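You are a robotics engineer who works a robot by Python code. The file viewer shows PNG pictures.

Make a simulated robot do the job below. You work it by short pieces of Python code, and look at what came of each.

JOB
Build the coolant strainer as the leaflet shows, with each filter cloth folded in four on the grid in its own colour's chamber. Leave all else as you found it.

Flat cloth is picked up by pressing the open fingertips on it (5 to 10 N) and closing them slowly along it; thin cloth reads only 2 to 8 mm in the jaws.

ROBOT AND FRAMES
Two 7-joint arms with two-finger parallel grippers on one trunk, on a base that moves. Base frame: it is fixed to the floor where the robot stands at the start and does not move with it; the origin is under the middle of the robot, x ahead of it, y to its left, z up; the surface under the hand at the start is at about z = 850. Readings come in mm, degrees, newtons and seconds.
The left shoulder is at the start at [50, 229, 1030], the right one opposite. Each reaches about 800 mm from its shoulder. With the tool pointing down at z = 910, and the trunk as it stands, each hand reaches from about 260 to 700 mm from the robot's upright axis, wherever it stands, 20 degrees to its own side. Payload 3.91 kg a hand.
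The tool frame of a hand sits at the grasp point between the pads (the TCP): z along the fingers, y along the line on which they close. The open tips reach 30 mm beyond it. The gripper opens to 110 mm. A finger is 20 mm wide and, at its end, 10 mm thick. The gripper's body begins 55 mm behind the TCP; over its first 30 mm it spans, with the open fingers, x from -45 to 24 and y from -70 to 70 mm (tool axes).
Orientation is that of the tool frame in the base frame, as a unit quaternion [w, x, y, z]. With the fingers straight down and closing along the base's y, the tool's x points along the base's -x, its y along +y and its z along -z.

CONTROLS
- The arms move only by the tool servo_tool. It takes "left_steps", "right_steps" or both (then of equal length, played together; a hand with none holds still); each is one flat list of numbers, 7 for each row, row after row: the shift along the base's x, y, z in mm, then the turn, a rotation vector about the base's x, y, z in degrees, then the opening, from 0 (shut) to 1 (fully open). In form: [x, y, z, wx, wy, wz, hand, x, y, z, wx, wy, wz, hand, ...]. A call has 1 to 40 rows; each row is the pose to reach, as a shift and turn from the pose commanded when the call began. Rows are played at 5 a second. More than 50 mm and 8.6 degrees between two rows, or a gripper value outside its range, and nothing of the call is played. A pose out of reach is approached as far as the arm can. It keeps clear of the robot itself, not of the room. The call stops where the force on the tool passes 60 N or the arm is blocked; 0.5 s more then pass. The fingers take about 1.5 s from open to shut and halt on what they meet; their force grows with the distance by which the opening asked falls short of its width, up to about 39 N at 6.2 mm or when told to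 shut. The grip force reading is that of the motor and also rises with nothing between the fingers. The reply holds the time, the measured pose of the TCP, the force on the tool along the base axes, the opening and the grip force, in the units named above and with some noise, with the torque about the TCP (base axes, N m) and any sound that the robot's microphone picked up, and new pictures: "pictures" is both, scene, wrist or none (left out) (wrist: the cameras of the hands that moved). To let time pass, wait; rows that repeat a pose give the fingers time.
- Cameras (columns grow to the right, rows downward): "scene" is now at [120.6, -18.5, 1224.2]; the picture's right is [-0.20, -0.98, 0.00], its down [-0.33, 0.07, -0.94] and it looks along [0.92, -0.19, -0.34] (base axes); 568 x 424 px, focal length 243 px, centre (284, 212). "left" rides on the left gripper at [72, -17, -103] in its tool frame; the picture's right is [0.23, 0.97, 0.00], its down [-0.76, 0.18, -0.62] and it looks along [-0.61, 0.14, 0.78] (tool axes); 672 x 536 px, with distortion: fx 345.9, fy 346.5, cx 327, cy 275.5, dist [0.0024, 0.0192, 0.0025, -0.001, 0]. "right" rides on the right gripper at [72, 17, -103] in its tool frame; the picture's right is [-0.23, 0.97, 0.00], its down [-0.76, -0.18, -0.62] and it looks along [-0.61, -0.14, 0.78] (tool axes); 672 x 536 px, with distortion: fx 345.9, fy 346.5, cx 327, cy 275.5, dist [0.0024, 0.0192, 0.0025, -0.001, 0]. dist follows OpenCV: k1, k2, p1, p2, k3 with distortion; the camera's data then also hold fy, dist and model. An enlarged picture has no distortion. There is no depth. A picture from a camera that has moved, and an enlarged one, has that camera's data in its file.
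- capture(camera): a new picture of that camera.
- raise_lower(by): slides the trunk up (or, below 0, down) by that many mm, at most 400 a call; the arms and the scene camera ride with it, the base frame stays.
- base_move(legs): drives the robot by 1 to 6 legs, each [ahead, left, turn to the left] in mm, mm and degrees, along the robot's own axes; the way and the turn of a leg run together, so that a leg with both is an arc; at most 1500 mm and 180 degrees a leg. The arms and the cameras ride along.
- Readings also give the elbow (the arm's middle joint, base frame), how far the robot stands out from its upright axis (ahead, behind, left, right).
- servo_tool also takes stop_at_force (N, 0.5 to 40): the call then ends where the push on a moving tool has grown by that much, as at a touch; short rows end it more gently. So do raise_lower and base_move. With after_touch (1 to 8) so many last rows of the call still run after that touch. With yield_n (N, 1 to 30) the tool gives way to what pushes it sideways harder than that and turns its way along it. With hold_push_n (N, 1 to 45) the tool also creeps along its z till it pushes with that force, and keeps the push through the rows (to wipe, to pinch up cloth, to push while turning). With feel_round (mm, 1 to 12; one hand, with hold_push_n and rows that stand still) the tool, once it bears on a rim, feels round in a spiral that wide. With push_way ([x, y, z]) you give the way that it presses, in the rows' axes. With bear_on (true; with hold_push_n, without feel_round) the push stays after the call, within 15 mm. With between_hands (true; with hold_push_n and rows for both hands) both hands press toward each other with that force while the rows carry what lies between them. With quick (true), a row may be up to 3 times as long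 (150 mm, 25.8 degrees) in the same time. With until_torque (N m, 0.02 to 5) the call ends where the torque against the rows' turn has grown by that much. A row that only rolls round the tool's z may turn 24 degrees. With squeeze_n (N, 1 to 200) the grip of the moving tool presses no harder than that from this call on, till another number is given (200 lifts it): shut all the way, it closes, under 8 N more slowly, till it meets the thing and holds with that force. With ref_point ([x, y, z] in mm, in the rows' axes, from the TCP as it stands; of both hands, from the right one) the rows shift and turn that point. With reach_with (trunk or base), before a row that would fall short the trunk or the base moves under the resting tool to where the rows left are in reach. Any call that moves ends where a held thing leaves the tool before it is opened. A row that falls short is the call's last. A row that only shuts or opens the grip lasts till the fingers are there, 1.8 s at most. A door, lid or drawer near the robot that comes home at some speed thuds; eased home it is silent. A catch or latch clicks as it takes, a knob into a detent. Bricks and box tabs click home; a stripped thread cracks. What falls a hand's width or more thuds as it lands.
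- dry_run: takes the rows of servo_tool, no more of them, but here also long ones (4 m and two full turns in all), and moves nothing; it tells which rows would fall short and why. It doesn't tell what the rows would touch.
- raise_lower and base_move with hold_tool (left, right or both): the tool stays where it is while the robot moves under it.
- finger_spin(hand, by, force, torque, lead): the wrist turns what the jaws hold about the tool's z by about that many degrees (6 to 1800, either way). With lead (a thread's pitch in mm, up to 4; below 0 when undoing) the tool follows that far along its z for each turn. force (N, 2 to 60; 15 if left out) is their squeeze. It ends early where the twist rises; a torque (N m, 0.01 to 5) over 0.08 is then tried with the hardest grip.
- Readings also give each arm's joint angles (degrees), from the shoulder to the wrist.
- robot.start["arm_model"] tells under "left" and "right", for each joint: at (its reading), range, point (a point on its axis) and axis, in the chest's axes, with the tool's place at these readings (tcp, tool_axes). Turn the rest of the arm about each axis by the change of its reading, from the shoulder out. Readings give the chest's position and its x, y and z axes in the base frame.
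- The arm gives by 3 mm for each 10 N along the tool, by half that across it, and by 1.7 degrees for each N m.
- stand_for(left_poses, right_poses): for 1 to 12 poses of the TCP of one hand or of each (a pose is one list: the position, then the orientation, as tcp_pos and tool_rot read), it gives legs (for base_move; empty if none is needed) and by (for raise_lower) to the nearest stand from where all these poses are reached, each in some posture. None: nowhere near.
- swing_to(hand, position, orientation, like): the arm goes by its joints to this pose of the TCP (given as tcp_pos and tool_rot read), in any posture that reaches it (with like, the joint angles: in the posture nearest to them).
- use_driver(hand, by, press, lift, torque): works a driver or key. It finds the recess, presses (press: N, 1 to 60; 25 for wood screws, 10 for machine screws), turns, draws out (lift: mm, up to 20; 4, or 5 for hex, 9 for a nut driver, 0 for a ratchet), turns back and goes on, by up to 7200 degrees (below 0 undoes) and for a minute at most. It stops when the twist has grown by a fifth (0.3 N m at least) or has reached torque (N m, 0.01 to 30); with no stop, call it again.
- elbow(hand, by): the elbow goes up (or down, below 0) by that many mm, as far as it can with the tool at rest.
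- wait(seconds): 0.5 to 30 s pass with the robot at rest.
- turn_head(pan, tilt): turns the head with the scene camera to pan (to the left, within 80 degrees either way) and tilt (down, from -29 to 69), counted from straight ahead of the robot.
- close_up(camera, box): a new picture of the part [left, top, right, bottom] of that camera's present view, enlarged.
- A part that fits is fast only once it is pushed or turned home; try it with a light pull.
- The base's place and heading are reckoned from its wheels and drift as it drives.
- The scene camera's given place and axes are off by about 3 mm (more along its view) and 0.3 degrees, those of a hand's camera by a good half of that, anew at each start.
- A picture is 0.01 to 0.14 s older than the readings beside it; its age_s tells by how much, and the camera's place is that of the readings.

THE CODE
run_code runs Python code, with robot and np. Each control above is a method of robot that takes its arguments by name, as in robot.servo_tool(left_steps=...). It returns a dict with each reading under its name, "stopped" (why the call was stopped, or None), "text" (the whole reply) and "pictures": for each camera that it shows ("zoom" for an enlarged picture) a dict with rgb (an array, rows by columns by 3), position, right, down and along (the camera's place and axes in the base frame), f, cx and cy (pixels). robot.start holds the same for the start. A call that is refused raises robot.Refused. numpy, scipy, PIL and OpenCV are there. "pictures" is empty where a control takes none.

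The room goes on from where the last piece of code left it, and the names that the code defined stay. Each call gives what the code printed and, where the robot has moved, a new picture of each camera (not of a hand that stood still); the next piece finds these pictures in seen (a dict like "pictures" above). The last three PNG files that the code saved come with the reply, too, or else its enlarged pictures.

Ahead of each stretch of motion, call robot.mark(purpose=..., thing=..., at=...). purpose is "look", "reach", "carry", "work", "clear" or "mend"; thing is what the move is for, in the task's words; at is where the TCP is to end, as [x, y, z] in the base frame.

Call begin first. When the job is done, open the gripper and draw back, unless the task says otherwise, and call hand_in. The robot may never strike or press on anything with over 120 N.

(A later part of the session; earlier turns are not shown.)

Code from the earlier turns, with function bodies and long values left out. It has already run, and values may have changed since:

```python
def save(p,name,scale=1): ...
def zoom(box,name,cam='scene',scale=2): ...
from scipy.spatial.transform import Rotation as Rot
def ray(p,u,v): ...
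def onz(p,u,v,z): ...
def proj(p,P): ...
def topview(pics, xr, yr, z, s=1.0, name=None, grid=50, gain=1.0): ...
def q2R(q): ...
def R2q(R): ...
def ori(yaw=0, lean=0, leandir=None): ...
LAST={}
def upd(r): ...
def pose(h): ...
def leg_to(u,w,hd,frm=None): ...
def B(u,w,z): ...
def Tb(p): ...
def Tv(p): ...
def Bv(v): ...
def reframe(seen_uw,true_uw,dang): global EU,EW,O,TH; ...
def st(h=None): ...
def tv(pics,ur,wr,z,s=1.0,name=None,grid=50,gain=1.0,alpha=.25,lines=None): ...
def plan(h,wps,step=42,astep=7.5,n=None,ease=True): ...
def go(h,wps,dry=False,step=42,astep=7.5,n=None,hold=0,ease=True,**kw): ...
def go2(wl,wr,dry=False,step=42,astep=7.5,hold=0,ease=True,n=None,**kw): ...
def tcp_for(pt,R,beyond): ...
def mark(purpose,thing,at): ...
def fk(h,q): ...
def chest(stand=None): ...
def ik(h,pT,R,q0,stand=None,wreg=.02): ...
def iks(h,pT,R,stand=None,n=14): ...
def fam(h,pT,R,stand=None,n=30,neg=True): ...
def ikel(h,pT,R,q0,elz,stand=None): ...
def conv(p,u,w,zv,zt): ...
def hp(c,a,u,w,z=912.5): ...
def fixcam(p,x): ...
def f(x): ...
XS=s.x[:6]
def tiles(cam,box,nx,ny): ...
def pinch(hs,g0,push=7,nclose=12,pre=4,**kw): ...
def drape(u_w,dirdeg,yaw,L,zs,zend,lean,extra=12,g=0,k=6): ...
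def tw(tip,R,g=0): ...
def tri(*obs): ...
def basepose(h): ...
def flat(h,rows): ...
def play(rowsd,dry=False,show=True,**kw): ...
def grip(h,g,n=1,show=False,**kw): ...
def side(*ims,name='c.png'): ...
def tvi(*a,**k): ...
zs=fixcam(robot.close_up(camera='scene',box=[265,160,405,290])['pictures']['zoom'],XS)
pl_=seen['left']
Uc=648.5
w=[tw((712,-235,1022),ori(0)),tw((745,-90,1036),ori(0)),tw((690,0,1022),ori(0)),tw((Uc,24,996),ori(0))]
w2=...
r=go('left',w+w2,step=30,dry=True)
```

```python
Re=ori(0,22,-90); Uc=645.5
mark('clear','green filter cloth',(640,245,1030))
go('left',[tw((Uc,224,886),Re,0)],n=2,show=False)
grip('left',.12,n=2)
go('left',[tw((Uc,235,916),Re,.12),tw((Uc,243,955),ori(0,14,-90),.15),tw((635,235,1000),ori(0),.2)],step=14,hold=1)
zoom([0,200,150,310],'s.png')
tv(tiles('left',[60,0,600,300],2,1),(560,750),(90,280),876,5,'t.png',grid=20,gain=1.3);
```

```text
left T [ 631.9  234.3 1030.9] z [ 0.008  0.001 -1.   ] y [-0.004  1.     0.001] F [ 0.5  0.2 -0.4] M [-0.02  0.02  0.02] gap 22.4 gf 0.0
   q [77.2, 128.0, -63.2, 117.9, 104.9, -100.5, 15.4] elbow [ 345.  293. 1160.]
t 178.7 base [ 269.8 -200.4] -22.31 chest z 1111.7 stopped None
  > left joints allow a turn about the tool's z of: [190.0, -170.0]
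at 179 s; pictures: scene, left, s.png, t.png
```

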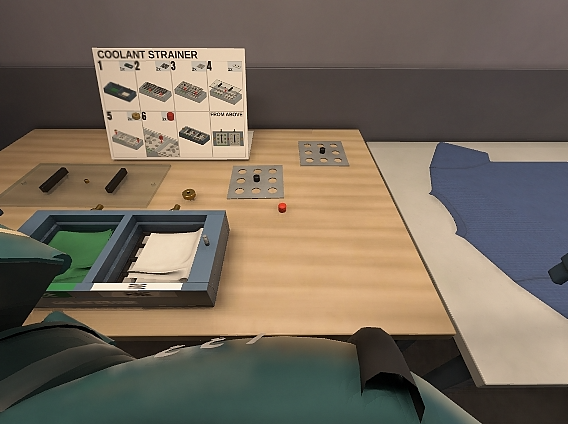

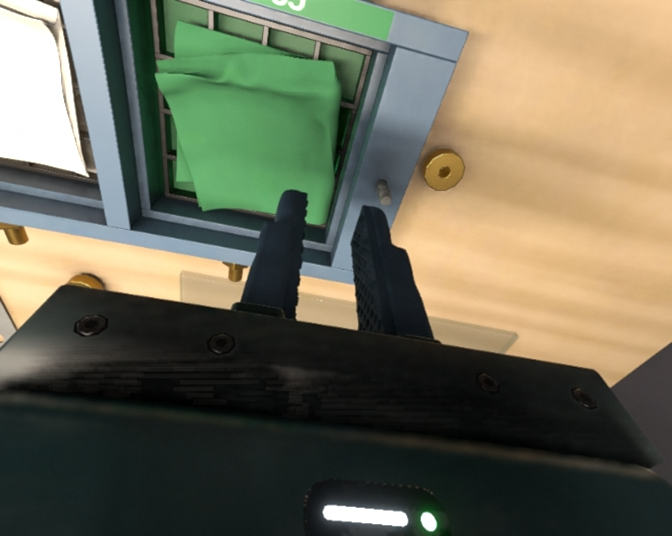

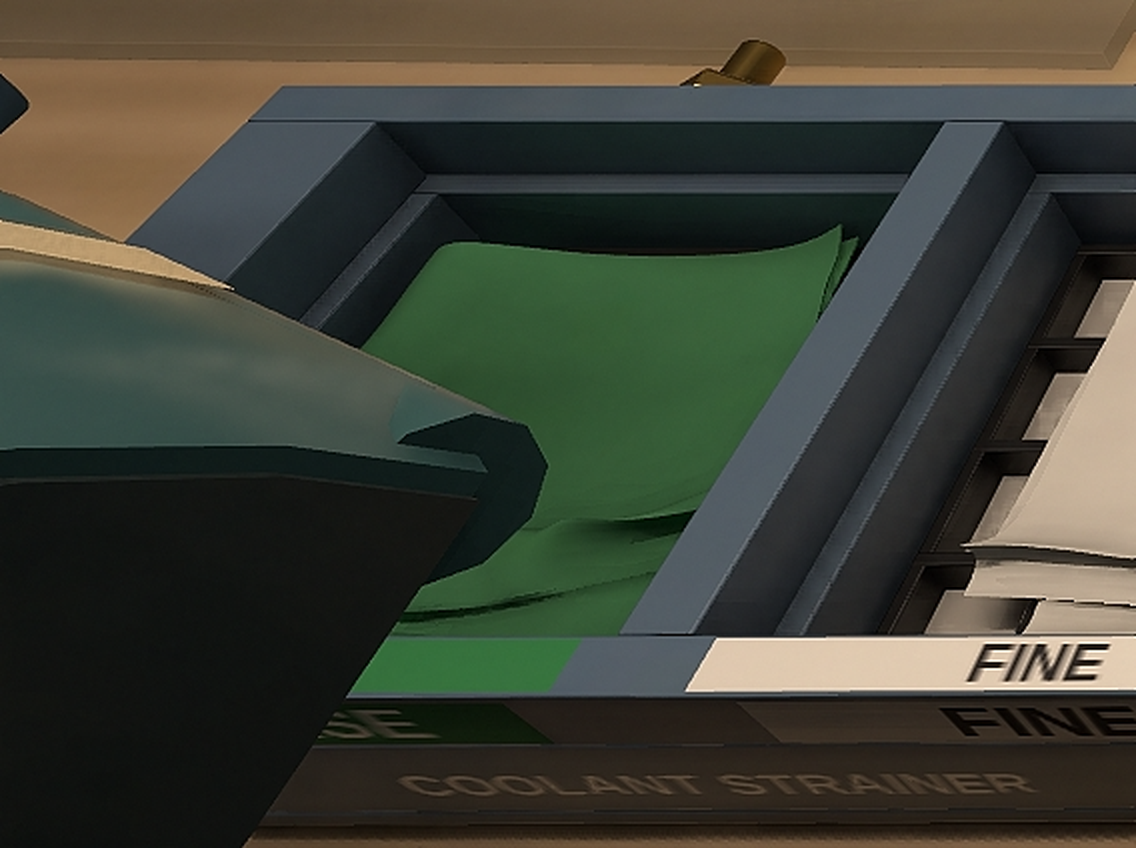

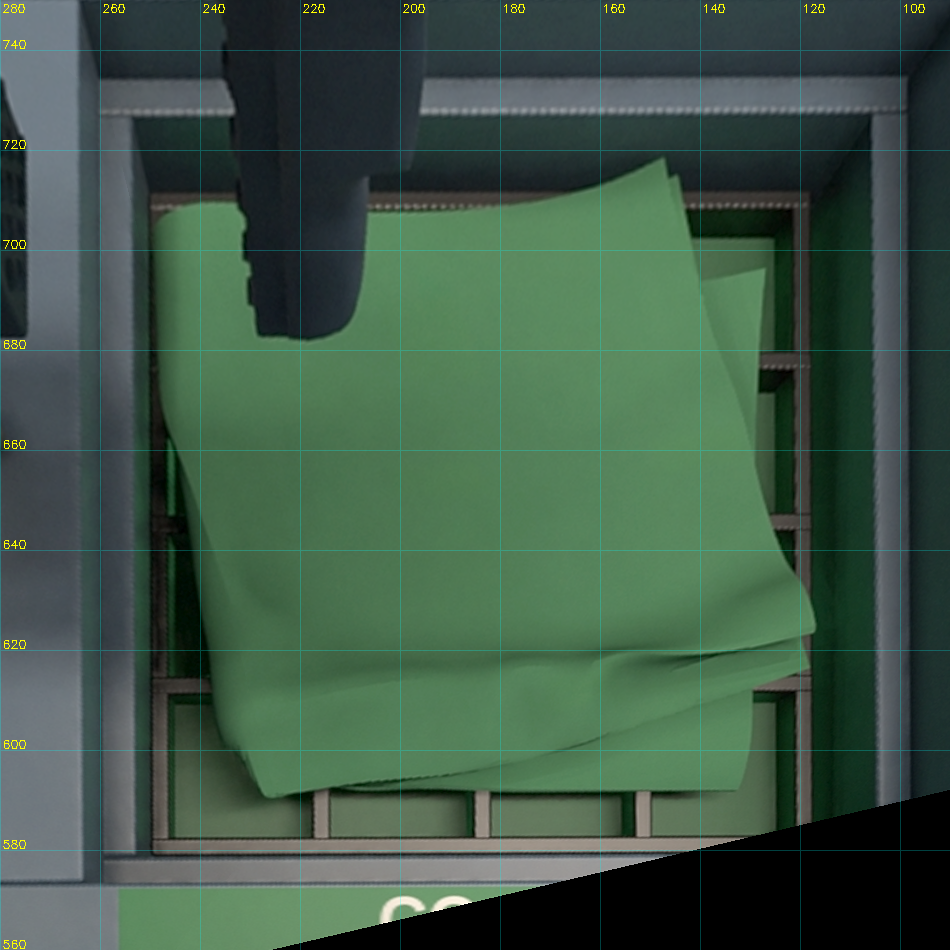

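```python
Rk=ori(-89); Pk=np.array([920,-145,885.])
w=[((760,60,1010),ori(-45),.3),((890,-115,965),ori(-85),.36),(Pk+[0,0,42],Rk,.36)]
r=go('left',w+[(Pk,Rk,.36)],dry=True)
if 'every row' in r['text']:
    mark('reach','perforated plate',Pk)
    go('left',w,hold=1)
    TL=tiles('left',[60,0,640,340],3,2)
    tv(TL,(830,1010),(-240,-55),853,5,'g.png',grid=10,gain=1.2,alpha=.15)
    zoom([220,155,300,215],'s.png')
```

```text
DRY every row is in reach
left T [ 921.  -146.6  924.8] z [-0.001  0.003 -1.   ] y [ 1.     0.019 -0.   ] F [-0.2  0.2  0.2] M [ 0.01 -0.03 -0.01] gap 39.2 gf 0.1
   q [80.0, 37.6, -69.8, 65.5, 76.6, -99.5, -41.3] elbow [ 707.   61. 1072.]
t 182.6 base [ 269.8 -200.4] -22.31 chest z 1109.0 stopped None
  > left joints allow a turn about the tool's z of: [130.0, -220.0]
at 183 s; pictures: scene, left, g.png, s.png
```

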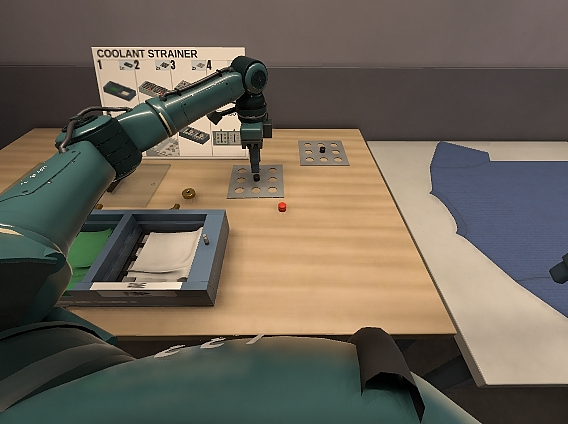

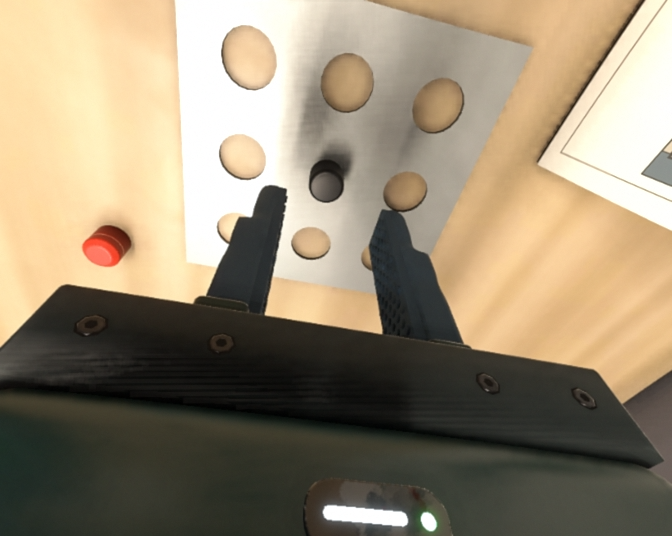

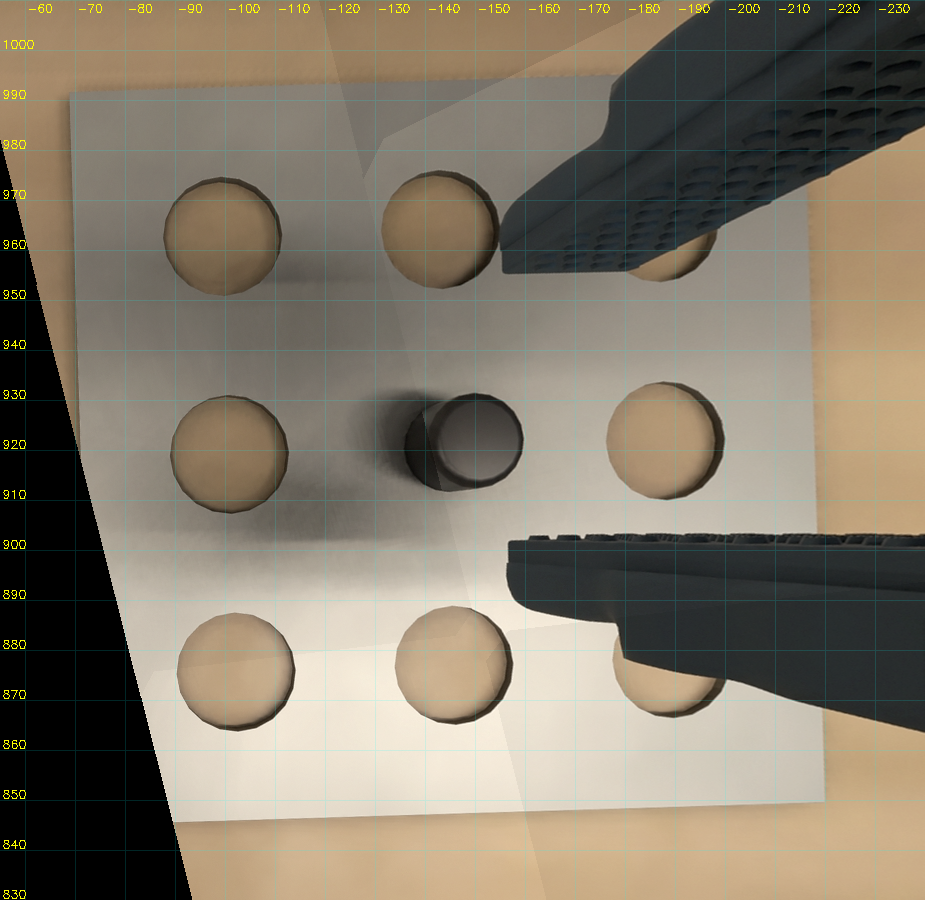

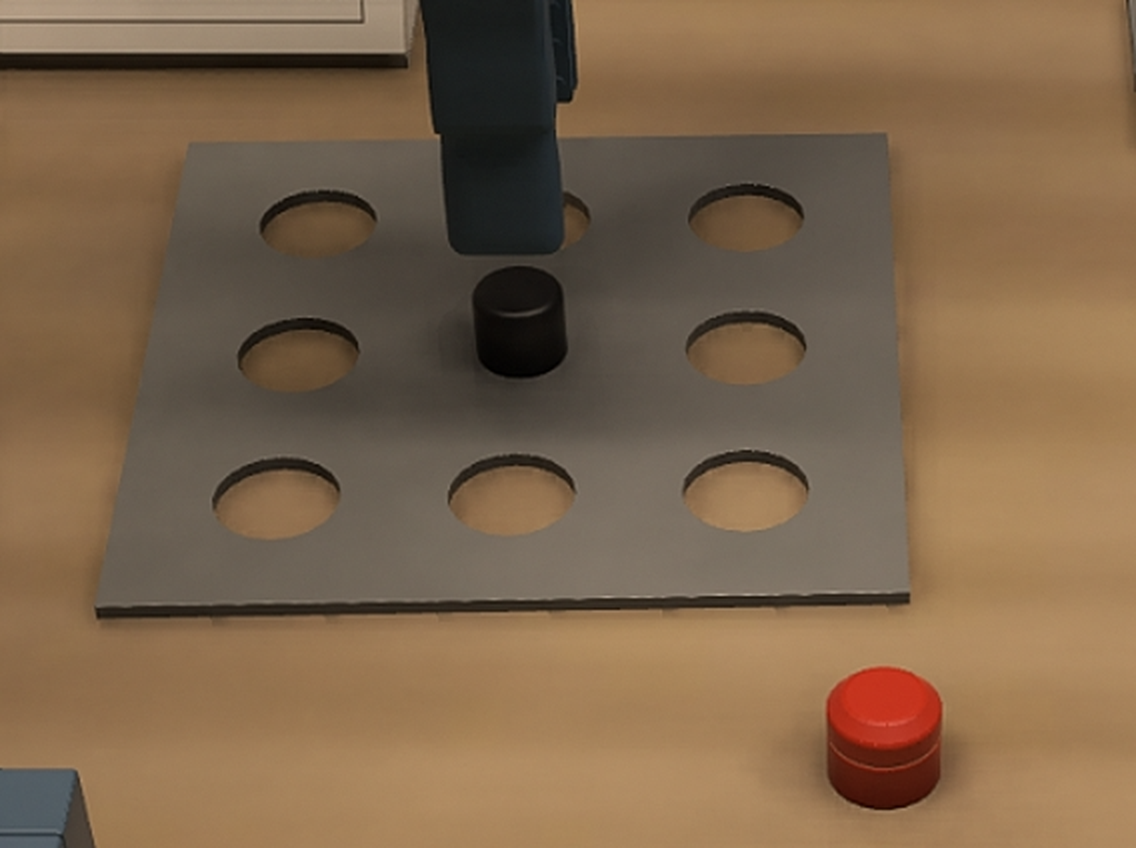

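```python
Rk=ori(-88.2); Pk=np.array([920.3,-144.5,885.])
go('left',[(Pk+[0,0,12],Rk,.3),(Pk,Rk,.3)],step=12,hold=1,show=False)
grip('left',0,show=True)
pK,RK=pose('left'); pK=Tb(pK)
if 12<LAST['left_finger_gap']<20:
    Rp=ori(-89.7); Pp=np.array([648.2,181,965.])
    w=[(pK+[-4,2,45],Rk,0),((830,-30,985),Rp,0),((690,140,985),Rp,0),(Pp,Rp,0)]
    r=go('left',w,dry=True)
    if 'every row' in r['text']:
        mark('carry','perforated plate',Pp)
        go('left',w,hold=1)
        TL=tiles('left',[0,0,672,340],4,2)
        zt=853+pose('left')[0][2]-pK[2]; print(zt)
        tv(TL,(545,760),(110,300),zt,4.5,'g.png',grid=10,gain=1.3,alpha=.15);
        tv(TL,(545,760),(110,300),912.5,4.5,'h2.png',grid=10,gain=1.3,alpha=.15);
```

```text
left T [ 918.6 -144.9  884.5] z [-0.003  0.007 -1.   ] y [ 1.     0.029 -0.003] F [ 0.3  0.2 -0.1] M [0. 0. 0.] gap 16.9 gf 39.0
   q [75.7, 38.0, -70.1, 65.9, 75.1, -95.5, -40.9] elbow [ 704.   64. 1052.]
t 184.8 base [ 269.8 -200.4] -22.31 chest z 1109.0 stopped None
  > left_mean force: [-0.51, 0.21, 0.2]
  > right_mean force: [0.2, 0.24, -0.12]
  > left joints allow a turn about the tool's z of: [130.0, -220.0]
DRY every row is in reach
left T [646.8 179.7 963. ] z [ 0.003 -0.007 -1.   ] y [1.    0.007 0.003] F [ 0.5  0.4 -3.9] M [-0.01  0.01  0.04] gap 16.9 gf 38.8
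   q [76.2, 123.3, -73.3, 127.1, 99.2, -89.3, -62.4] elbow [ 369.  299. 1154.]
t 188.0 base [ 269.8 -200.4] -22.31 chest z 1112.2 stopped None
  > left joints allow a turn about the tool's z of: [110.0, -240.0]
931.5
at 188 s; pictures: scene, left, g.png, h2.png
```

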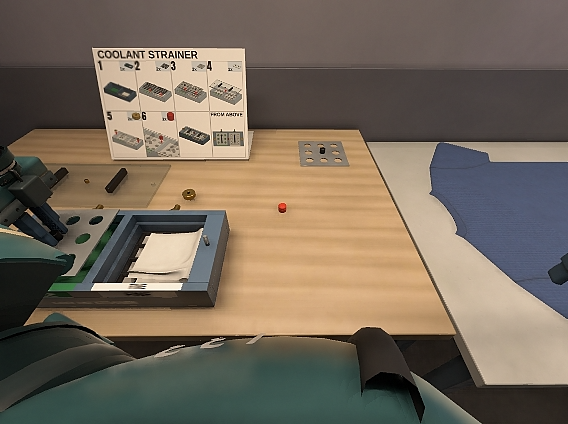

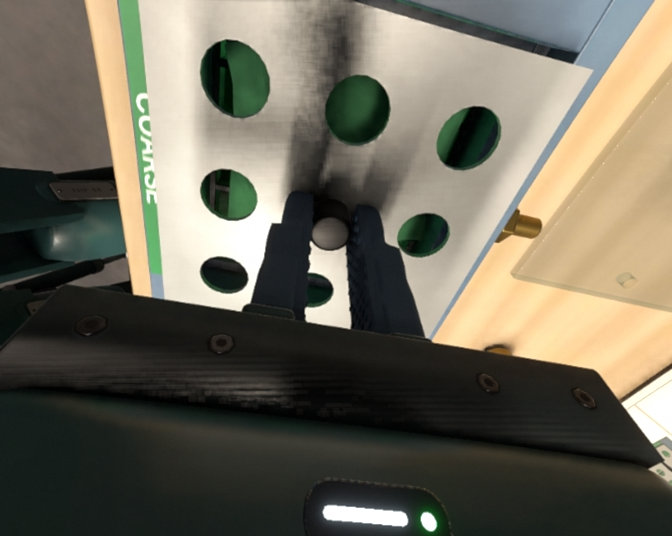

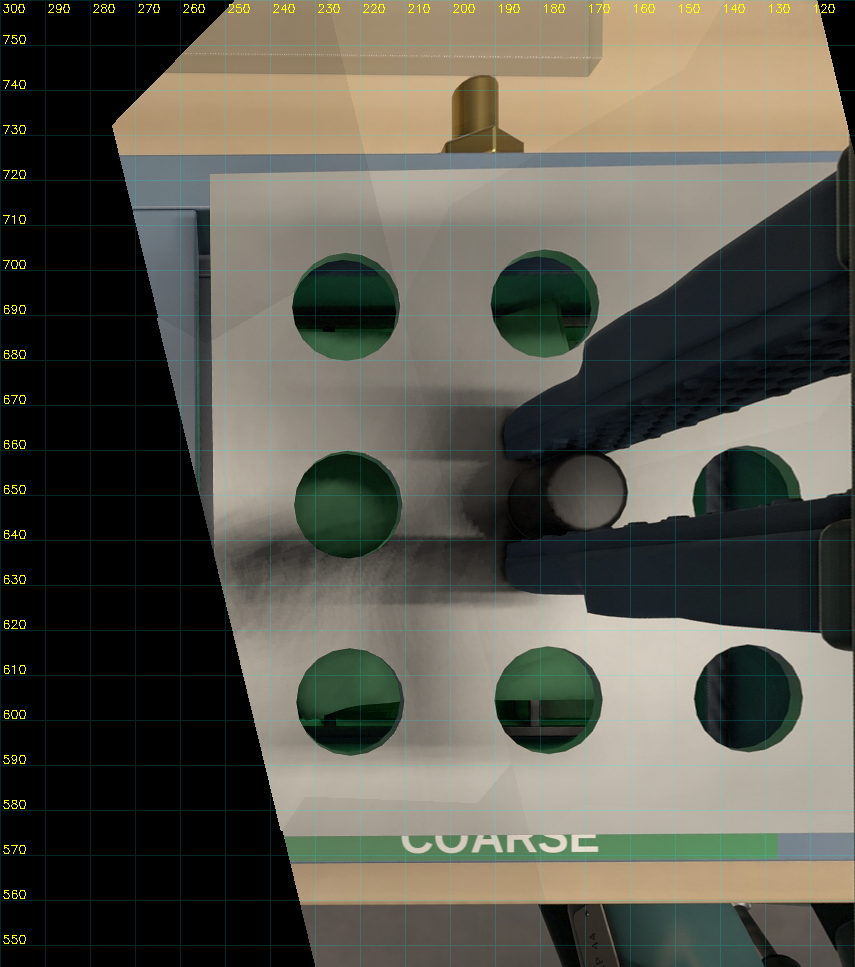

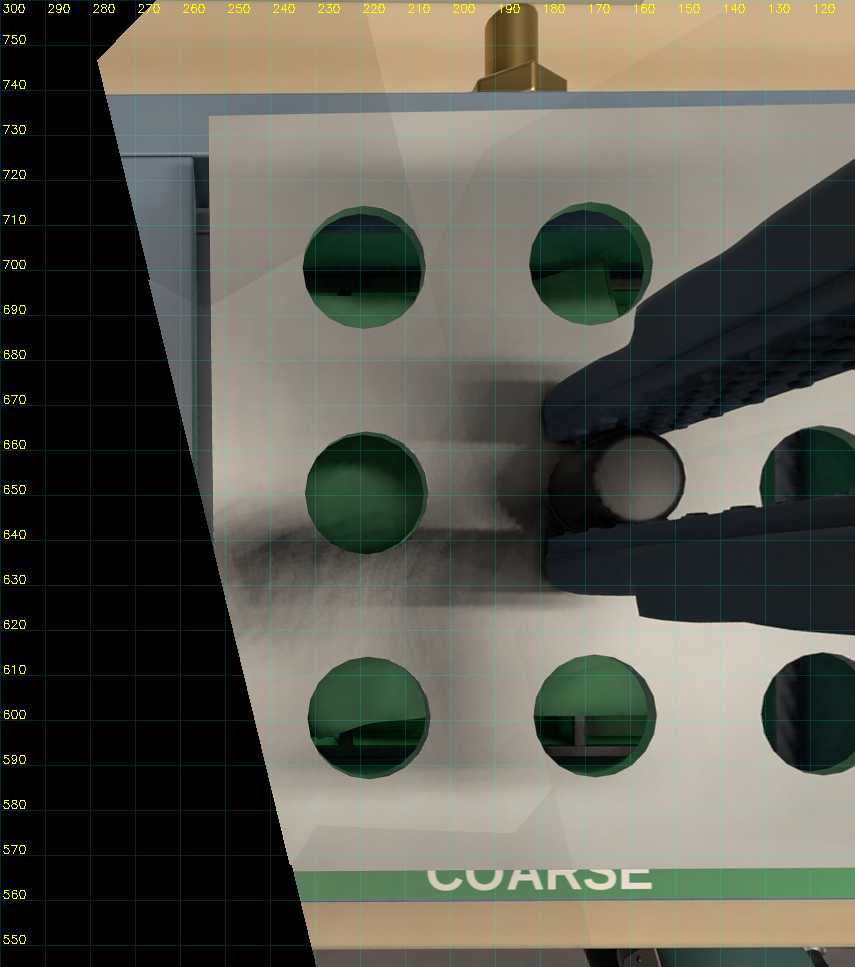

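```python
Rp=Rot.from_euler('z',-1.7,degrees=True)*ori(-88.2)
tgt=np.array([647.8,180.7,926])
mark('carry','perforated plate',tgt)
go('left',[([tgt[0],tgt[1],954],Rp,0),([tgt[0],tgt[1],921],Rp,0)],step=4,ease=False,stop_at_force=6);
```

```text
left T [648.2 179.7 927.8] z [ 0.001  0.004 -1.   ] y [1.    0.002 0.001] F [ 0.2 -1.  -2.9] M [ 0.02 -0.09  0.04] gap 16.9 gf 39.5
   q [74.3, 122.7, -79.3, 127.5, 94.9, -82.9, -62.4] elbow [ 373.  299. 1154.]
t 190.9 base [ 269.8 -200.4] -22.31 chest z 1107.5 stopped stopped in row 11 (left hand): the force on the tool changed by as much as was asked; the commanded pose now lies on the row's line, as far along as the tool got
  > left joints allow a turn about the tool's z of: [110.0, -230.0]
  > stopped in row 11 (left hand): the force on the tool changed by as much as was asked; the commanded pose now lies on the row's line, as far along as the tool got
at 191 s; pictures: scene, left
```

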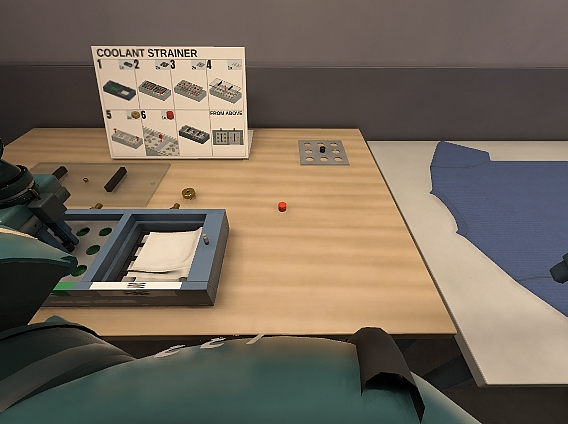

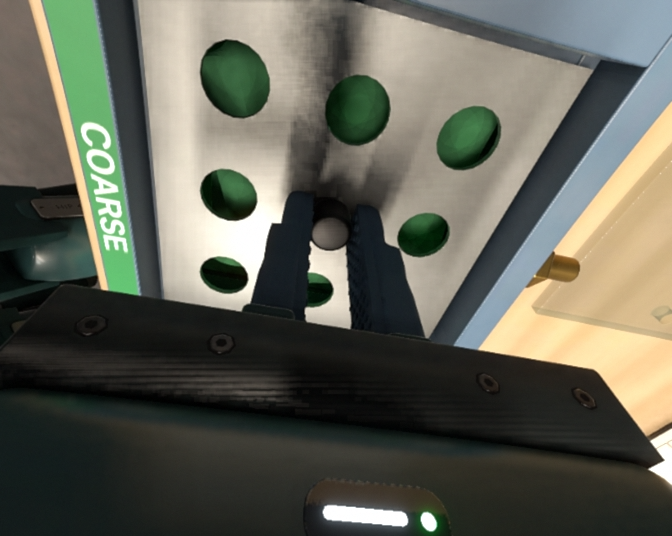

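```python
p,R=pose('left'); p=Tb(p)
go('left',[(p+[0,0,-1.3],R,0)],n=1,hold=1)
mark('clear','perforated plate',(650,185,1015))
grip('left',.28)
go('left',[(p+[0,0,40],R,.28),((655,180,1015),ori(-70),.35)],step=25,hold=1)
tv(tiles('left',[0,0,672,340],2,1),(545,760),(80,300),895,4,'h2.png',grid=20,gain=1.3,alpha=.15);
```

```text
left T [648.2 179.7 927.8] z [ 0.001  0.004 -1.   ] y [1.    0.002 0.001] F [-0.5 -0.1  0.3] M [-0.02  0.08 -0.01] gap 16.9 gf 39.7
   q [74.3, 122.7, -79.3, 127.5, 94.8, -82.8, -62.4] elbow [ 375.  300. 1151.]
t 191.4 base [ 269.8 -200.4] -22.31 chest z 1107.6 stopped None
  > left joints allow a turn about the tool's z of: [110.0, -230.0]
left T [ 654.4  180.7 1013.5] z [-0.001 -0.002 -1.   ] y [ 0.938  0.347 -0.001] F [-1.2 -0.4  1.2] M [ 0.01 -0.02 -0.03] gap 41.3 gf 0.1
   q [75.0, 121.0, -62.2, 123.1, 104.8, -98.1, -42.6] elbow [ 385.  299. 1156.]
t 194.0 base [ 269.8 -200.4] -22.31 chest z 1109.0 stopped None
  > left joints allow a turn about the tool's z of: [130.0, -230.0]
at 194 s; pictures: scene, left, h2.png
```

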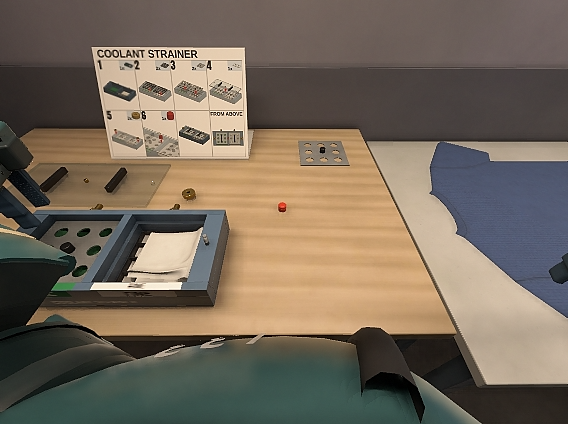

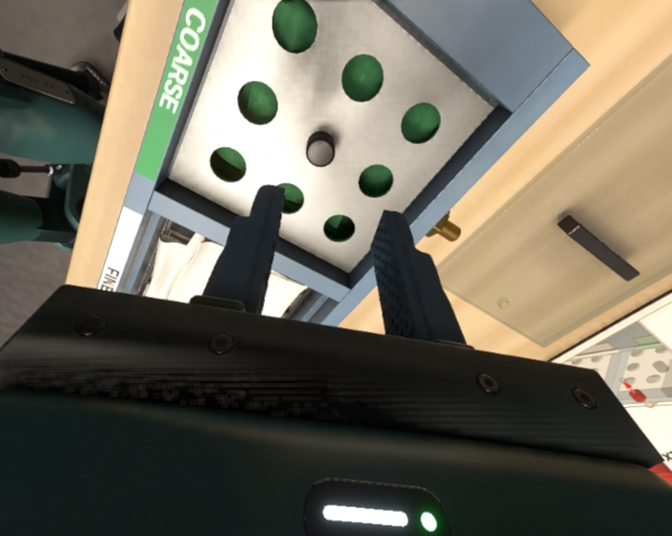

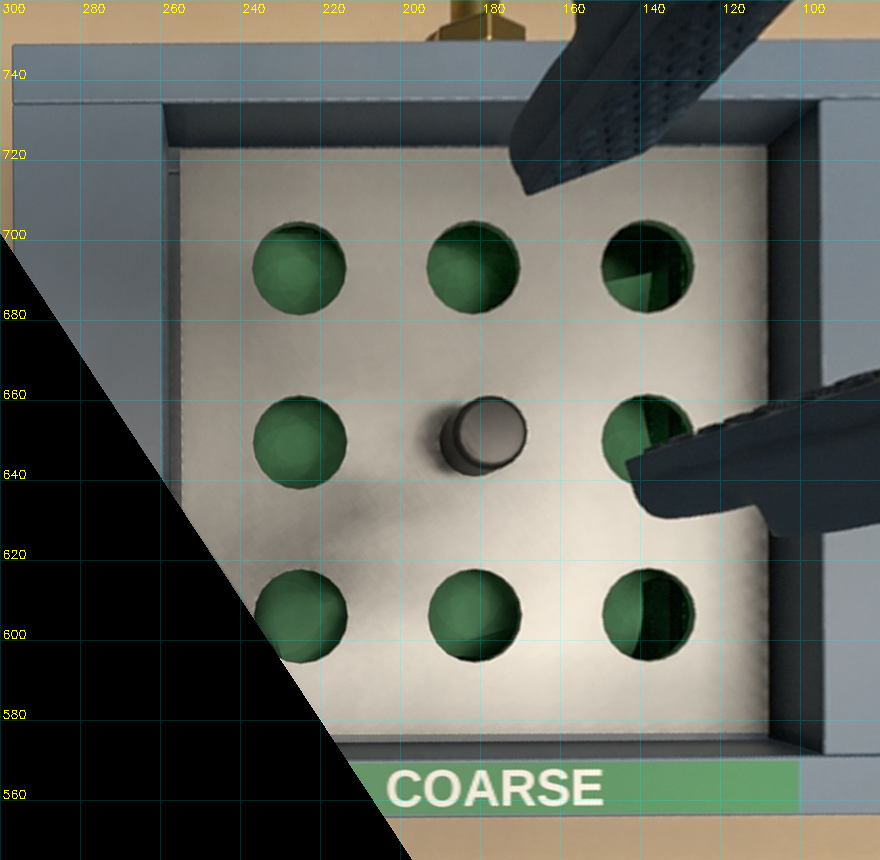

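```python
lg=leg_to(300,-110,45); print(lg)
mark('reach','second perforated plate',(1068,-348,930))
upd(robot.base_move(legs=[lg])); CMD={'left':None,'right':None}
upd(robot.turn_head(pan=-40,tilt=45)); st()
TS=tiles('scene',[60,100,500,400],4,3)
tv(TS,(490,1160),(-540,320),850,1.3,'t.png',gain=1.2);
tv(TS,(540,780),(-120,320),913,2.5,'h.png',grid=20,gain=1.3);
```

```text
[50.227874796859375, 87.68868011731725, 67.31]
left T [  97.4  387.6 1012.1] z [ 0.002  0.    -1.   ] y [0.039 0.999 0.   ] F [0.3 0.  0.5] M [0.   0.   0.04] gap 38.6 gf 0.2
   q [75.0, 121.0, -62.3, 123.1, 104.7, -98.0, -42.6] elbow [-115.  181. 1155.]
right T [792.6 -24.2 999.3] z [-0.009 -0.001 -1.   ] y [-0.735  0.678  0.006] F [ 0.2 -0.9  0.4] M [-0.   -0.05 -0.02] gap 43.4 gf 0.1
   q [88.2, 63.5, -72.8, 112.9, 95.9, -104.5, 48.2] elbow [ 799. -309. 1111.]
t 199.2 base [ 300.8 -115.5] 45.49 chest z 1109.8 stopped None
at 199 s; pictures: scene, right, left, t.png, h.png
```

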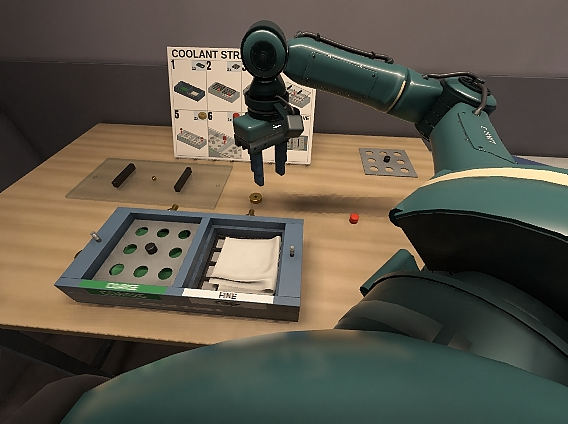

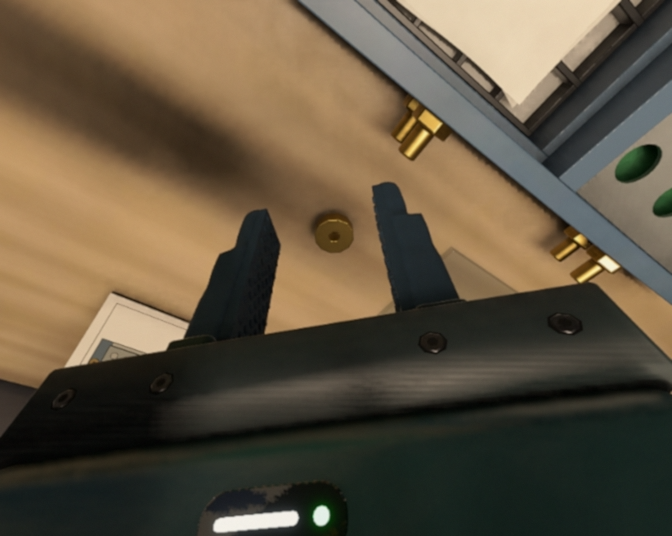

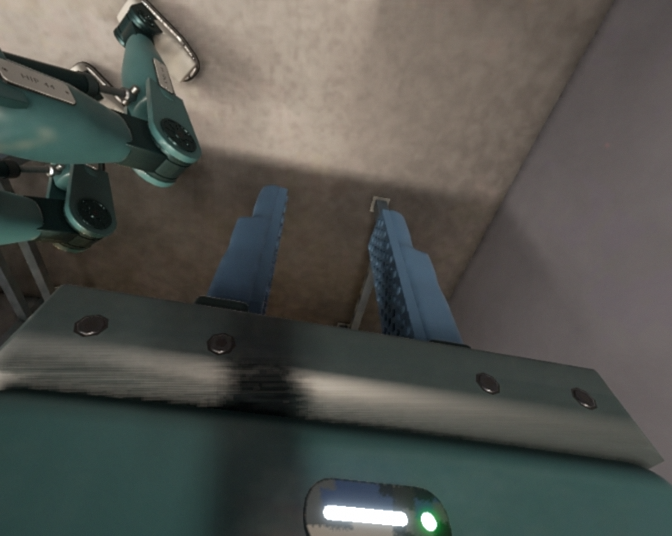

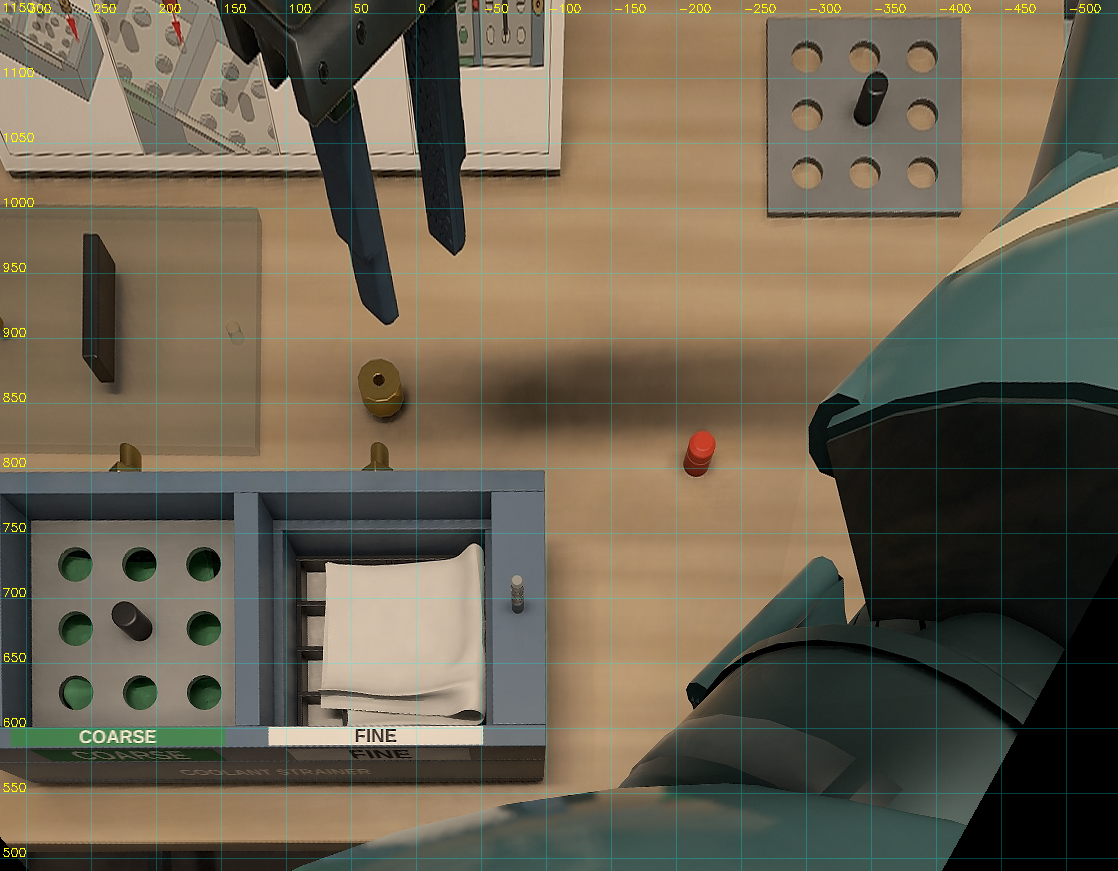

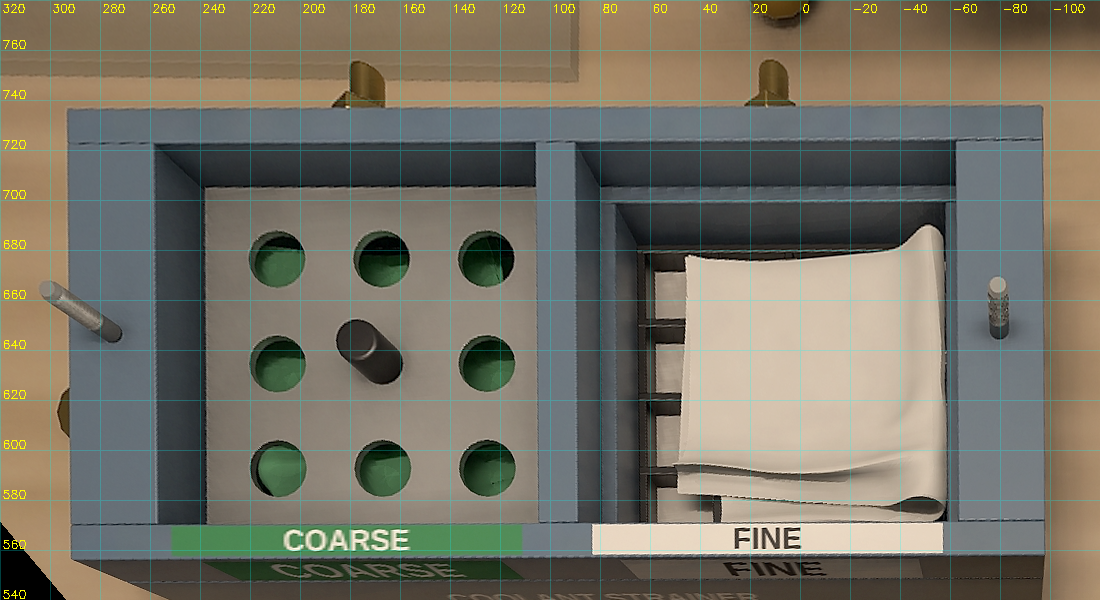

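```python
reframe((647.2,97.5),(650,98),.25)
Rk=ori(-.3); Pk=np.array([1070,-345.8,885.])
w=[((900,-190,985),ori(22),.36),((1045,-330,950),ori(2),.36),(Pk+[0,0,42],Rk,.36)]
r=go('right',w+[(Pk,Rk,.36)],dry=True)
if 'every row' in r['text']:
    mark('reach','second perforated plate',Pk)
    go('right',w,hold=1)
    TR=tiles('right',[40,0,640,340],3,2)
    tv(TR,(980,1160),(-440,-255),853,5,'g.png',grid=10,gain=1.2,alpha=.15)
```

```text
DRY every row is in reach
right T [1070.  -346.6  925.5] z [ 0.001  0.006 -1.   ] y [0.003 1.    0.006] F [-0.9 -1.   0.4] M [ 0.01  0.03 -0.01] gap 40.2 gf 0.1
   q [79.4, 78.2, -73.3, 45.2, 84.3, -92.8, 11.8] elbow [ 774. -388. 1103.]
t 201.9 base [ 302.7 -113.5] 45.24 chest z 1111.7 stopped None
  > right joints allow a turn about the tool's z of: [160.0, -180.0]
at 202 s; pictures: scene, right, g.png
```

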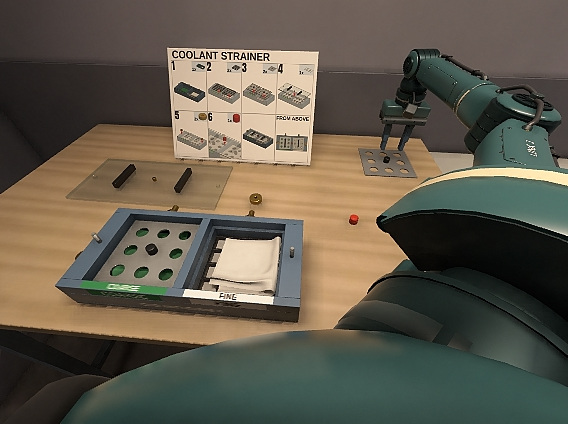

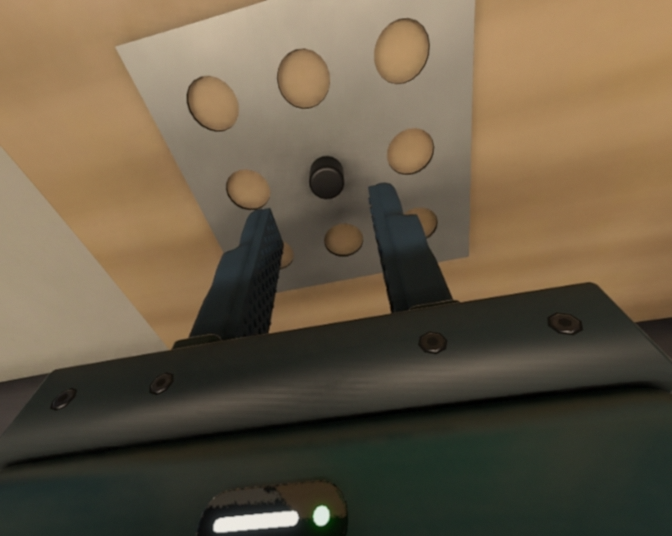

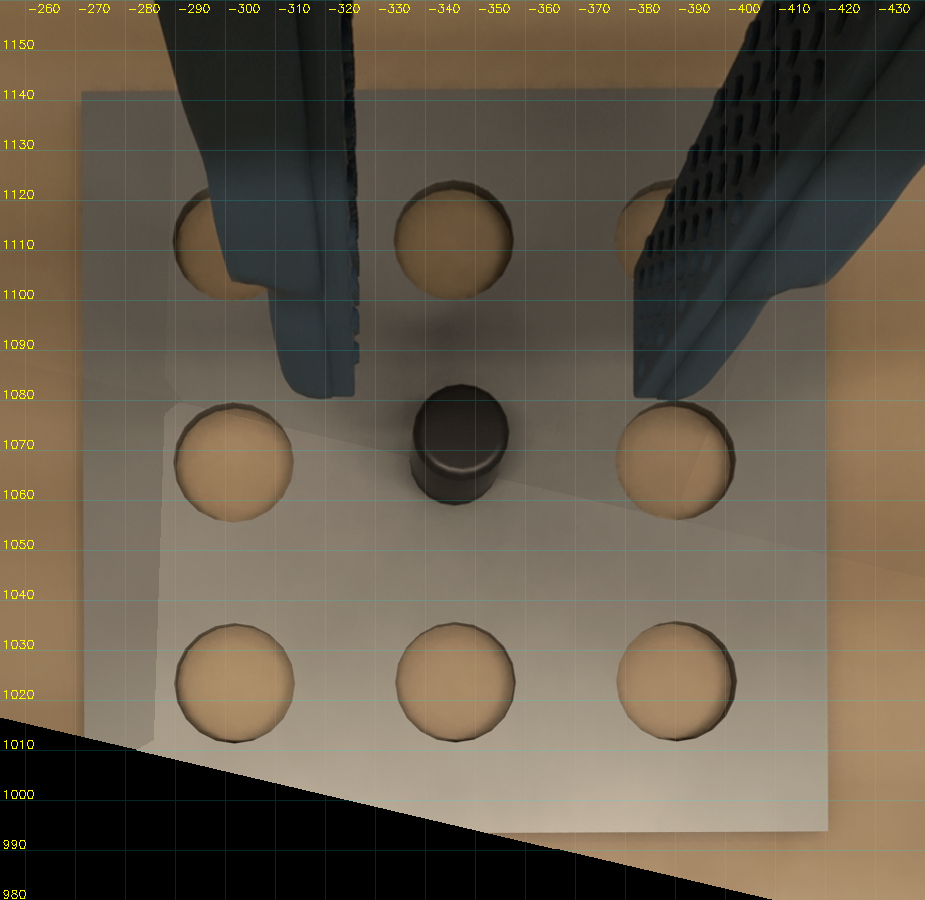

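```python
Rk=ori(.25); Pk=np.array([1068.3,-346,885.])
go('right',[(Pk+[0,0,12],Rk,.3),(Pk,Rk,.3)],step=12,hold=1,show=False)
grip('right',0,show=True)
pK,RK=pose('right'); pK=Tb(pK)
if 12<LAST['right_finger_gap']<20:
    Rp=ori(90.25); Pp=np.array([650,14,965.])
    w=[(pK+[-8,2,45],Rk,0),((900,-190,985),ori(35),0),((720,-10,990),ori(82),0),(Pp,Rp,0)]
    r=go('right',w,dry=True)
    if 'every row' in r['text']:
        mark('carry','second perforated plate',Pp)
        go('right',w,hold=1)
        TR=tiles('right',[0,0,672,340],4,2)
        zt=853+pose('right')[0][2]-pK[2]; print(zt,Tb(TR[0]['position']))
        tv(TR,(545,760),(-100,90),zt,4.5,'g.png',grid=10,gain=1.3,alpha=.15);
        tv(TR,(545,760),(-100,90),913,4.5,'h2.png',grid=10,gain=1.3,alpha=.15);
```

```text
right T [1067.7 -345.7  884.3] z [ 0.001  0.004 -1.   ] y [-0.005  1.     0.004] F [ 0.3  1.2 -0.4] M [ 0.18  0.01 -0.01] gap 17.3 gf 38.6
   q [72.5, 78.3, -74.2, 45.9, 88.6, -86.4, 11.9] elbow [ 771. -390. 1096.]
t 204.6 base [ 302.7 -113.5] 45.24 chest z 1111.7 stopped None
  > left_mean force: [0.03, -0.08, 0.02]
  > right_mean force: [0.28, 0.91, 0.05]
  > right joints allow a turn about the tool's z of: [160.0, -180.0]
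DRY every row is in reach
right T [650.7  11.2 964.6] z [-0.001 -0.002 -1.   ] y [-1.    -0.     0.001] F [-0.3  0.1 -3.6] M [0.   0.02 0.01] gap 17.3 gf 38.8
   q [85.0, 48.4, -74.9, 130.4, 95.0, -100.8, 37.2] elbow [ 813. -238. 1096.]
t 208.4 base [ 302.7 -113.6] 45.24 chest z 1110.1 stopped None
  > right joints allow a turn about the tool's z of: [130.0, -210.0]
933.3 [ 634.67400028  -59.35655938 1068.7       ]
at 208 s; pictures: scene, right, g.png, h2.png
```

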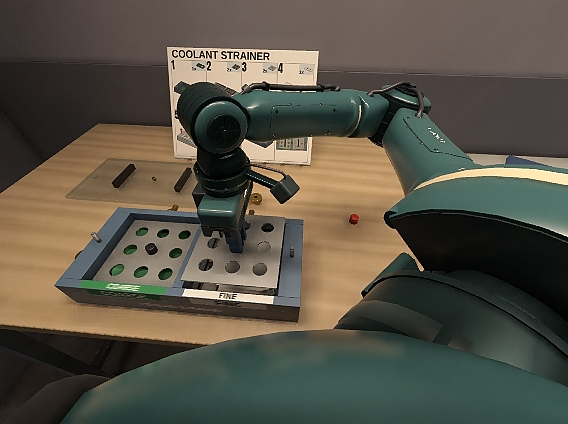

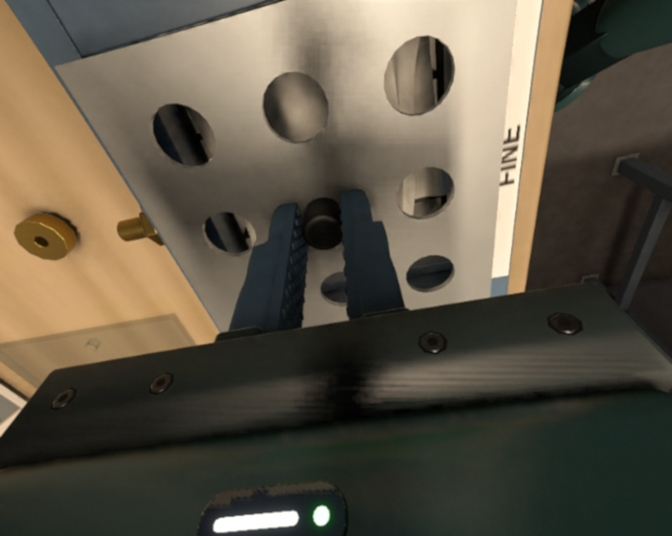

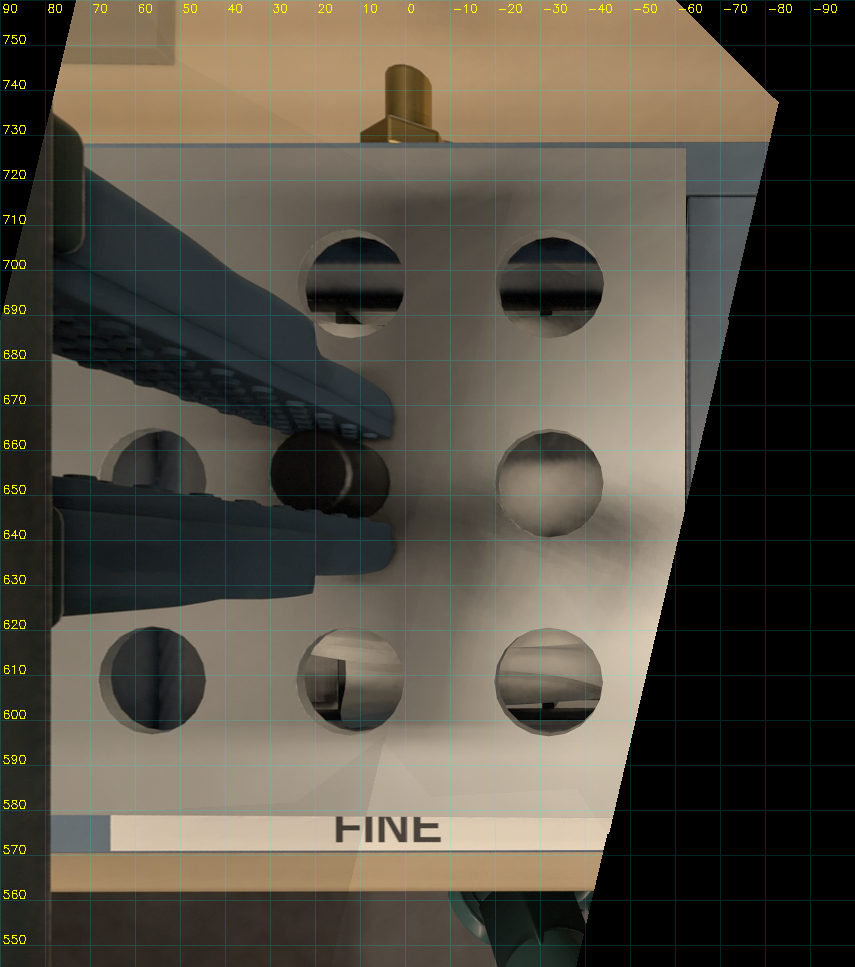

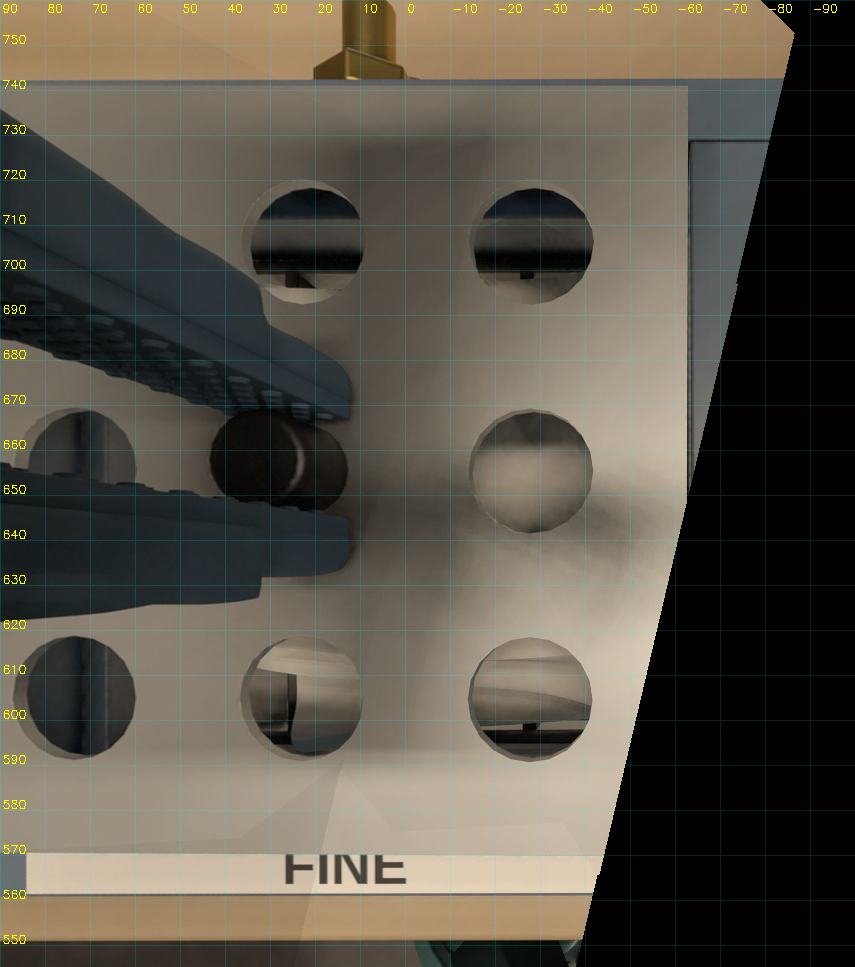

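```python
Rp=ori(90.3); tgt=np.array([649.7,12.8,927.5])
mark('carry','second perforated plate',tgt)
go('right',[([tgt[0],tgt[1],954],Rp,0),([tgt[0],tgt[1],921],Rp,0)],step=4,ease=False,stop_at_force=7);
```

```text
right T [649.7  13.6 926.8] z [ 0.    -0.003 -1.   ] y [-1.    -0.008 -0.   ] F [ 0.6 -0.1 -2.7] M [ 0.03 -0.01 -0.02] gap 17.3 gf 39.4
   q [80.2, 48.7, -78.1, 131.0, 88.1, -97.6, 36.2] elbow [ 810. -236. 1078.]
t 211.3 base [ 302.7 -113.5] 45.24 chest z 1110.0 stopped stopped in row 11 (right hand): the force on the tool changed by as much as was asked; the commanded pose now lies on the row's line, as far along as the tool got
  > right joints allow a turn about the tool's z of: [130.0, -200.0]
  > stopped in row 11 (right hand): the force on the tool changed by as much as was asked; the commanded pose now lies on the row's line, as far along as the tool got
at 211 s; pictures: scene, right
```

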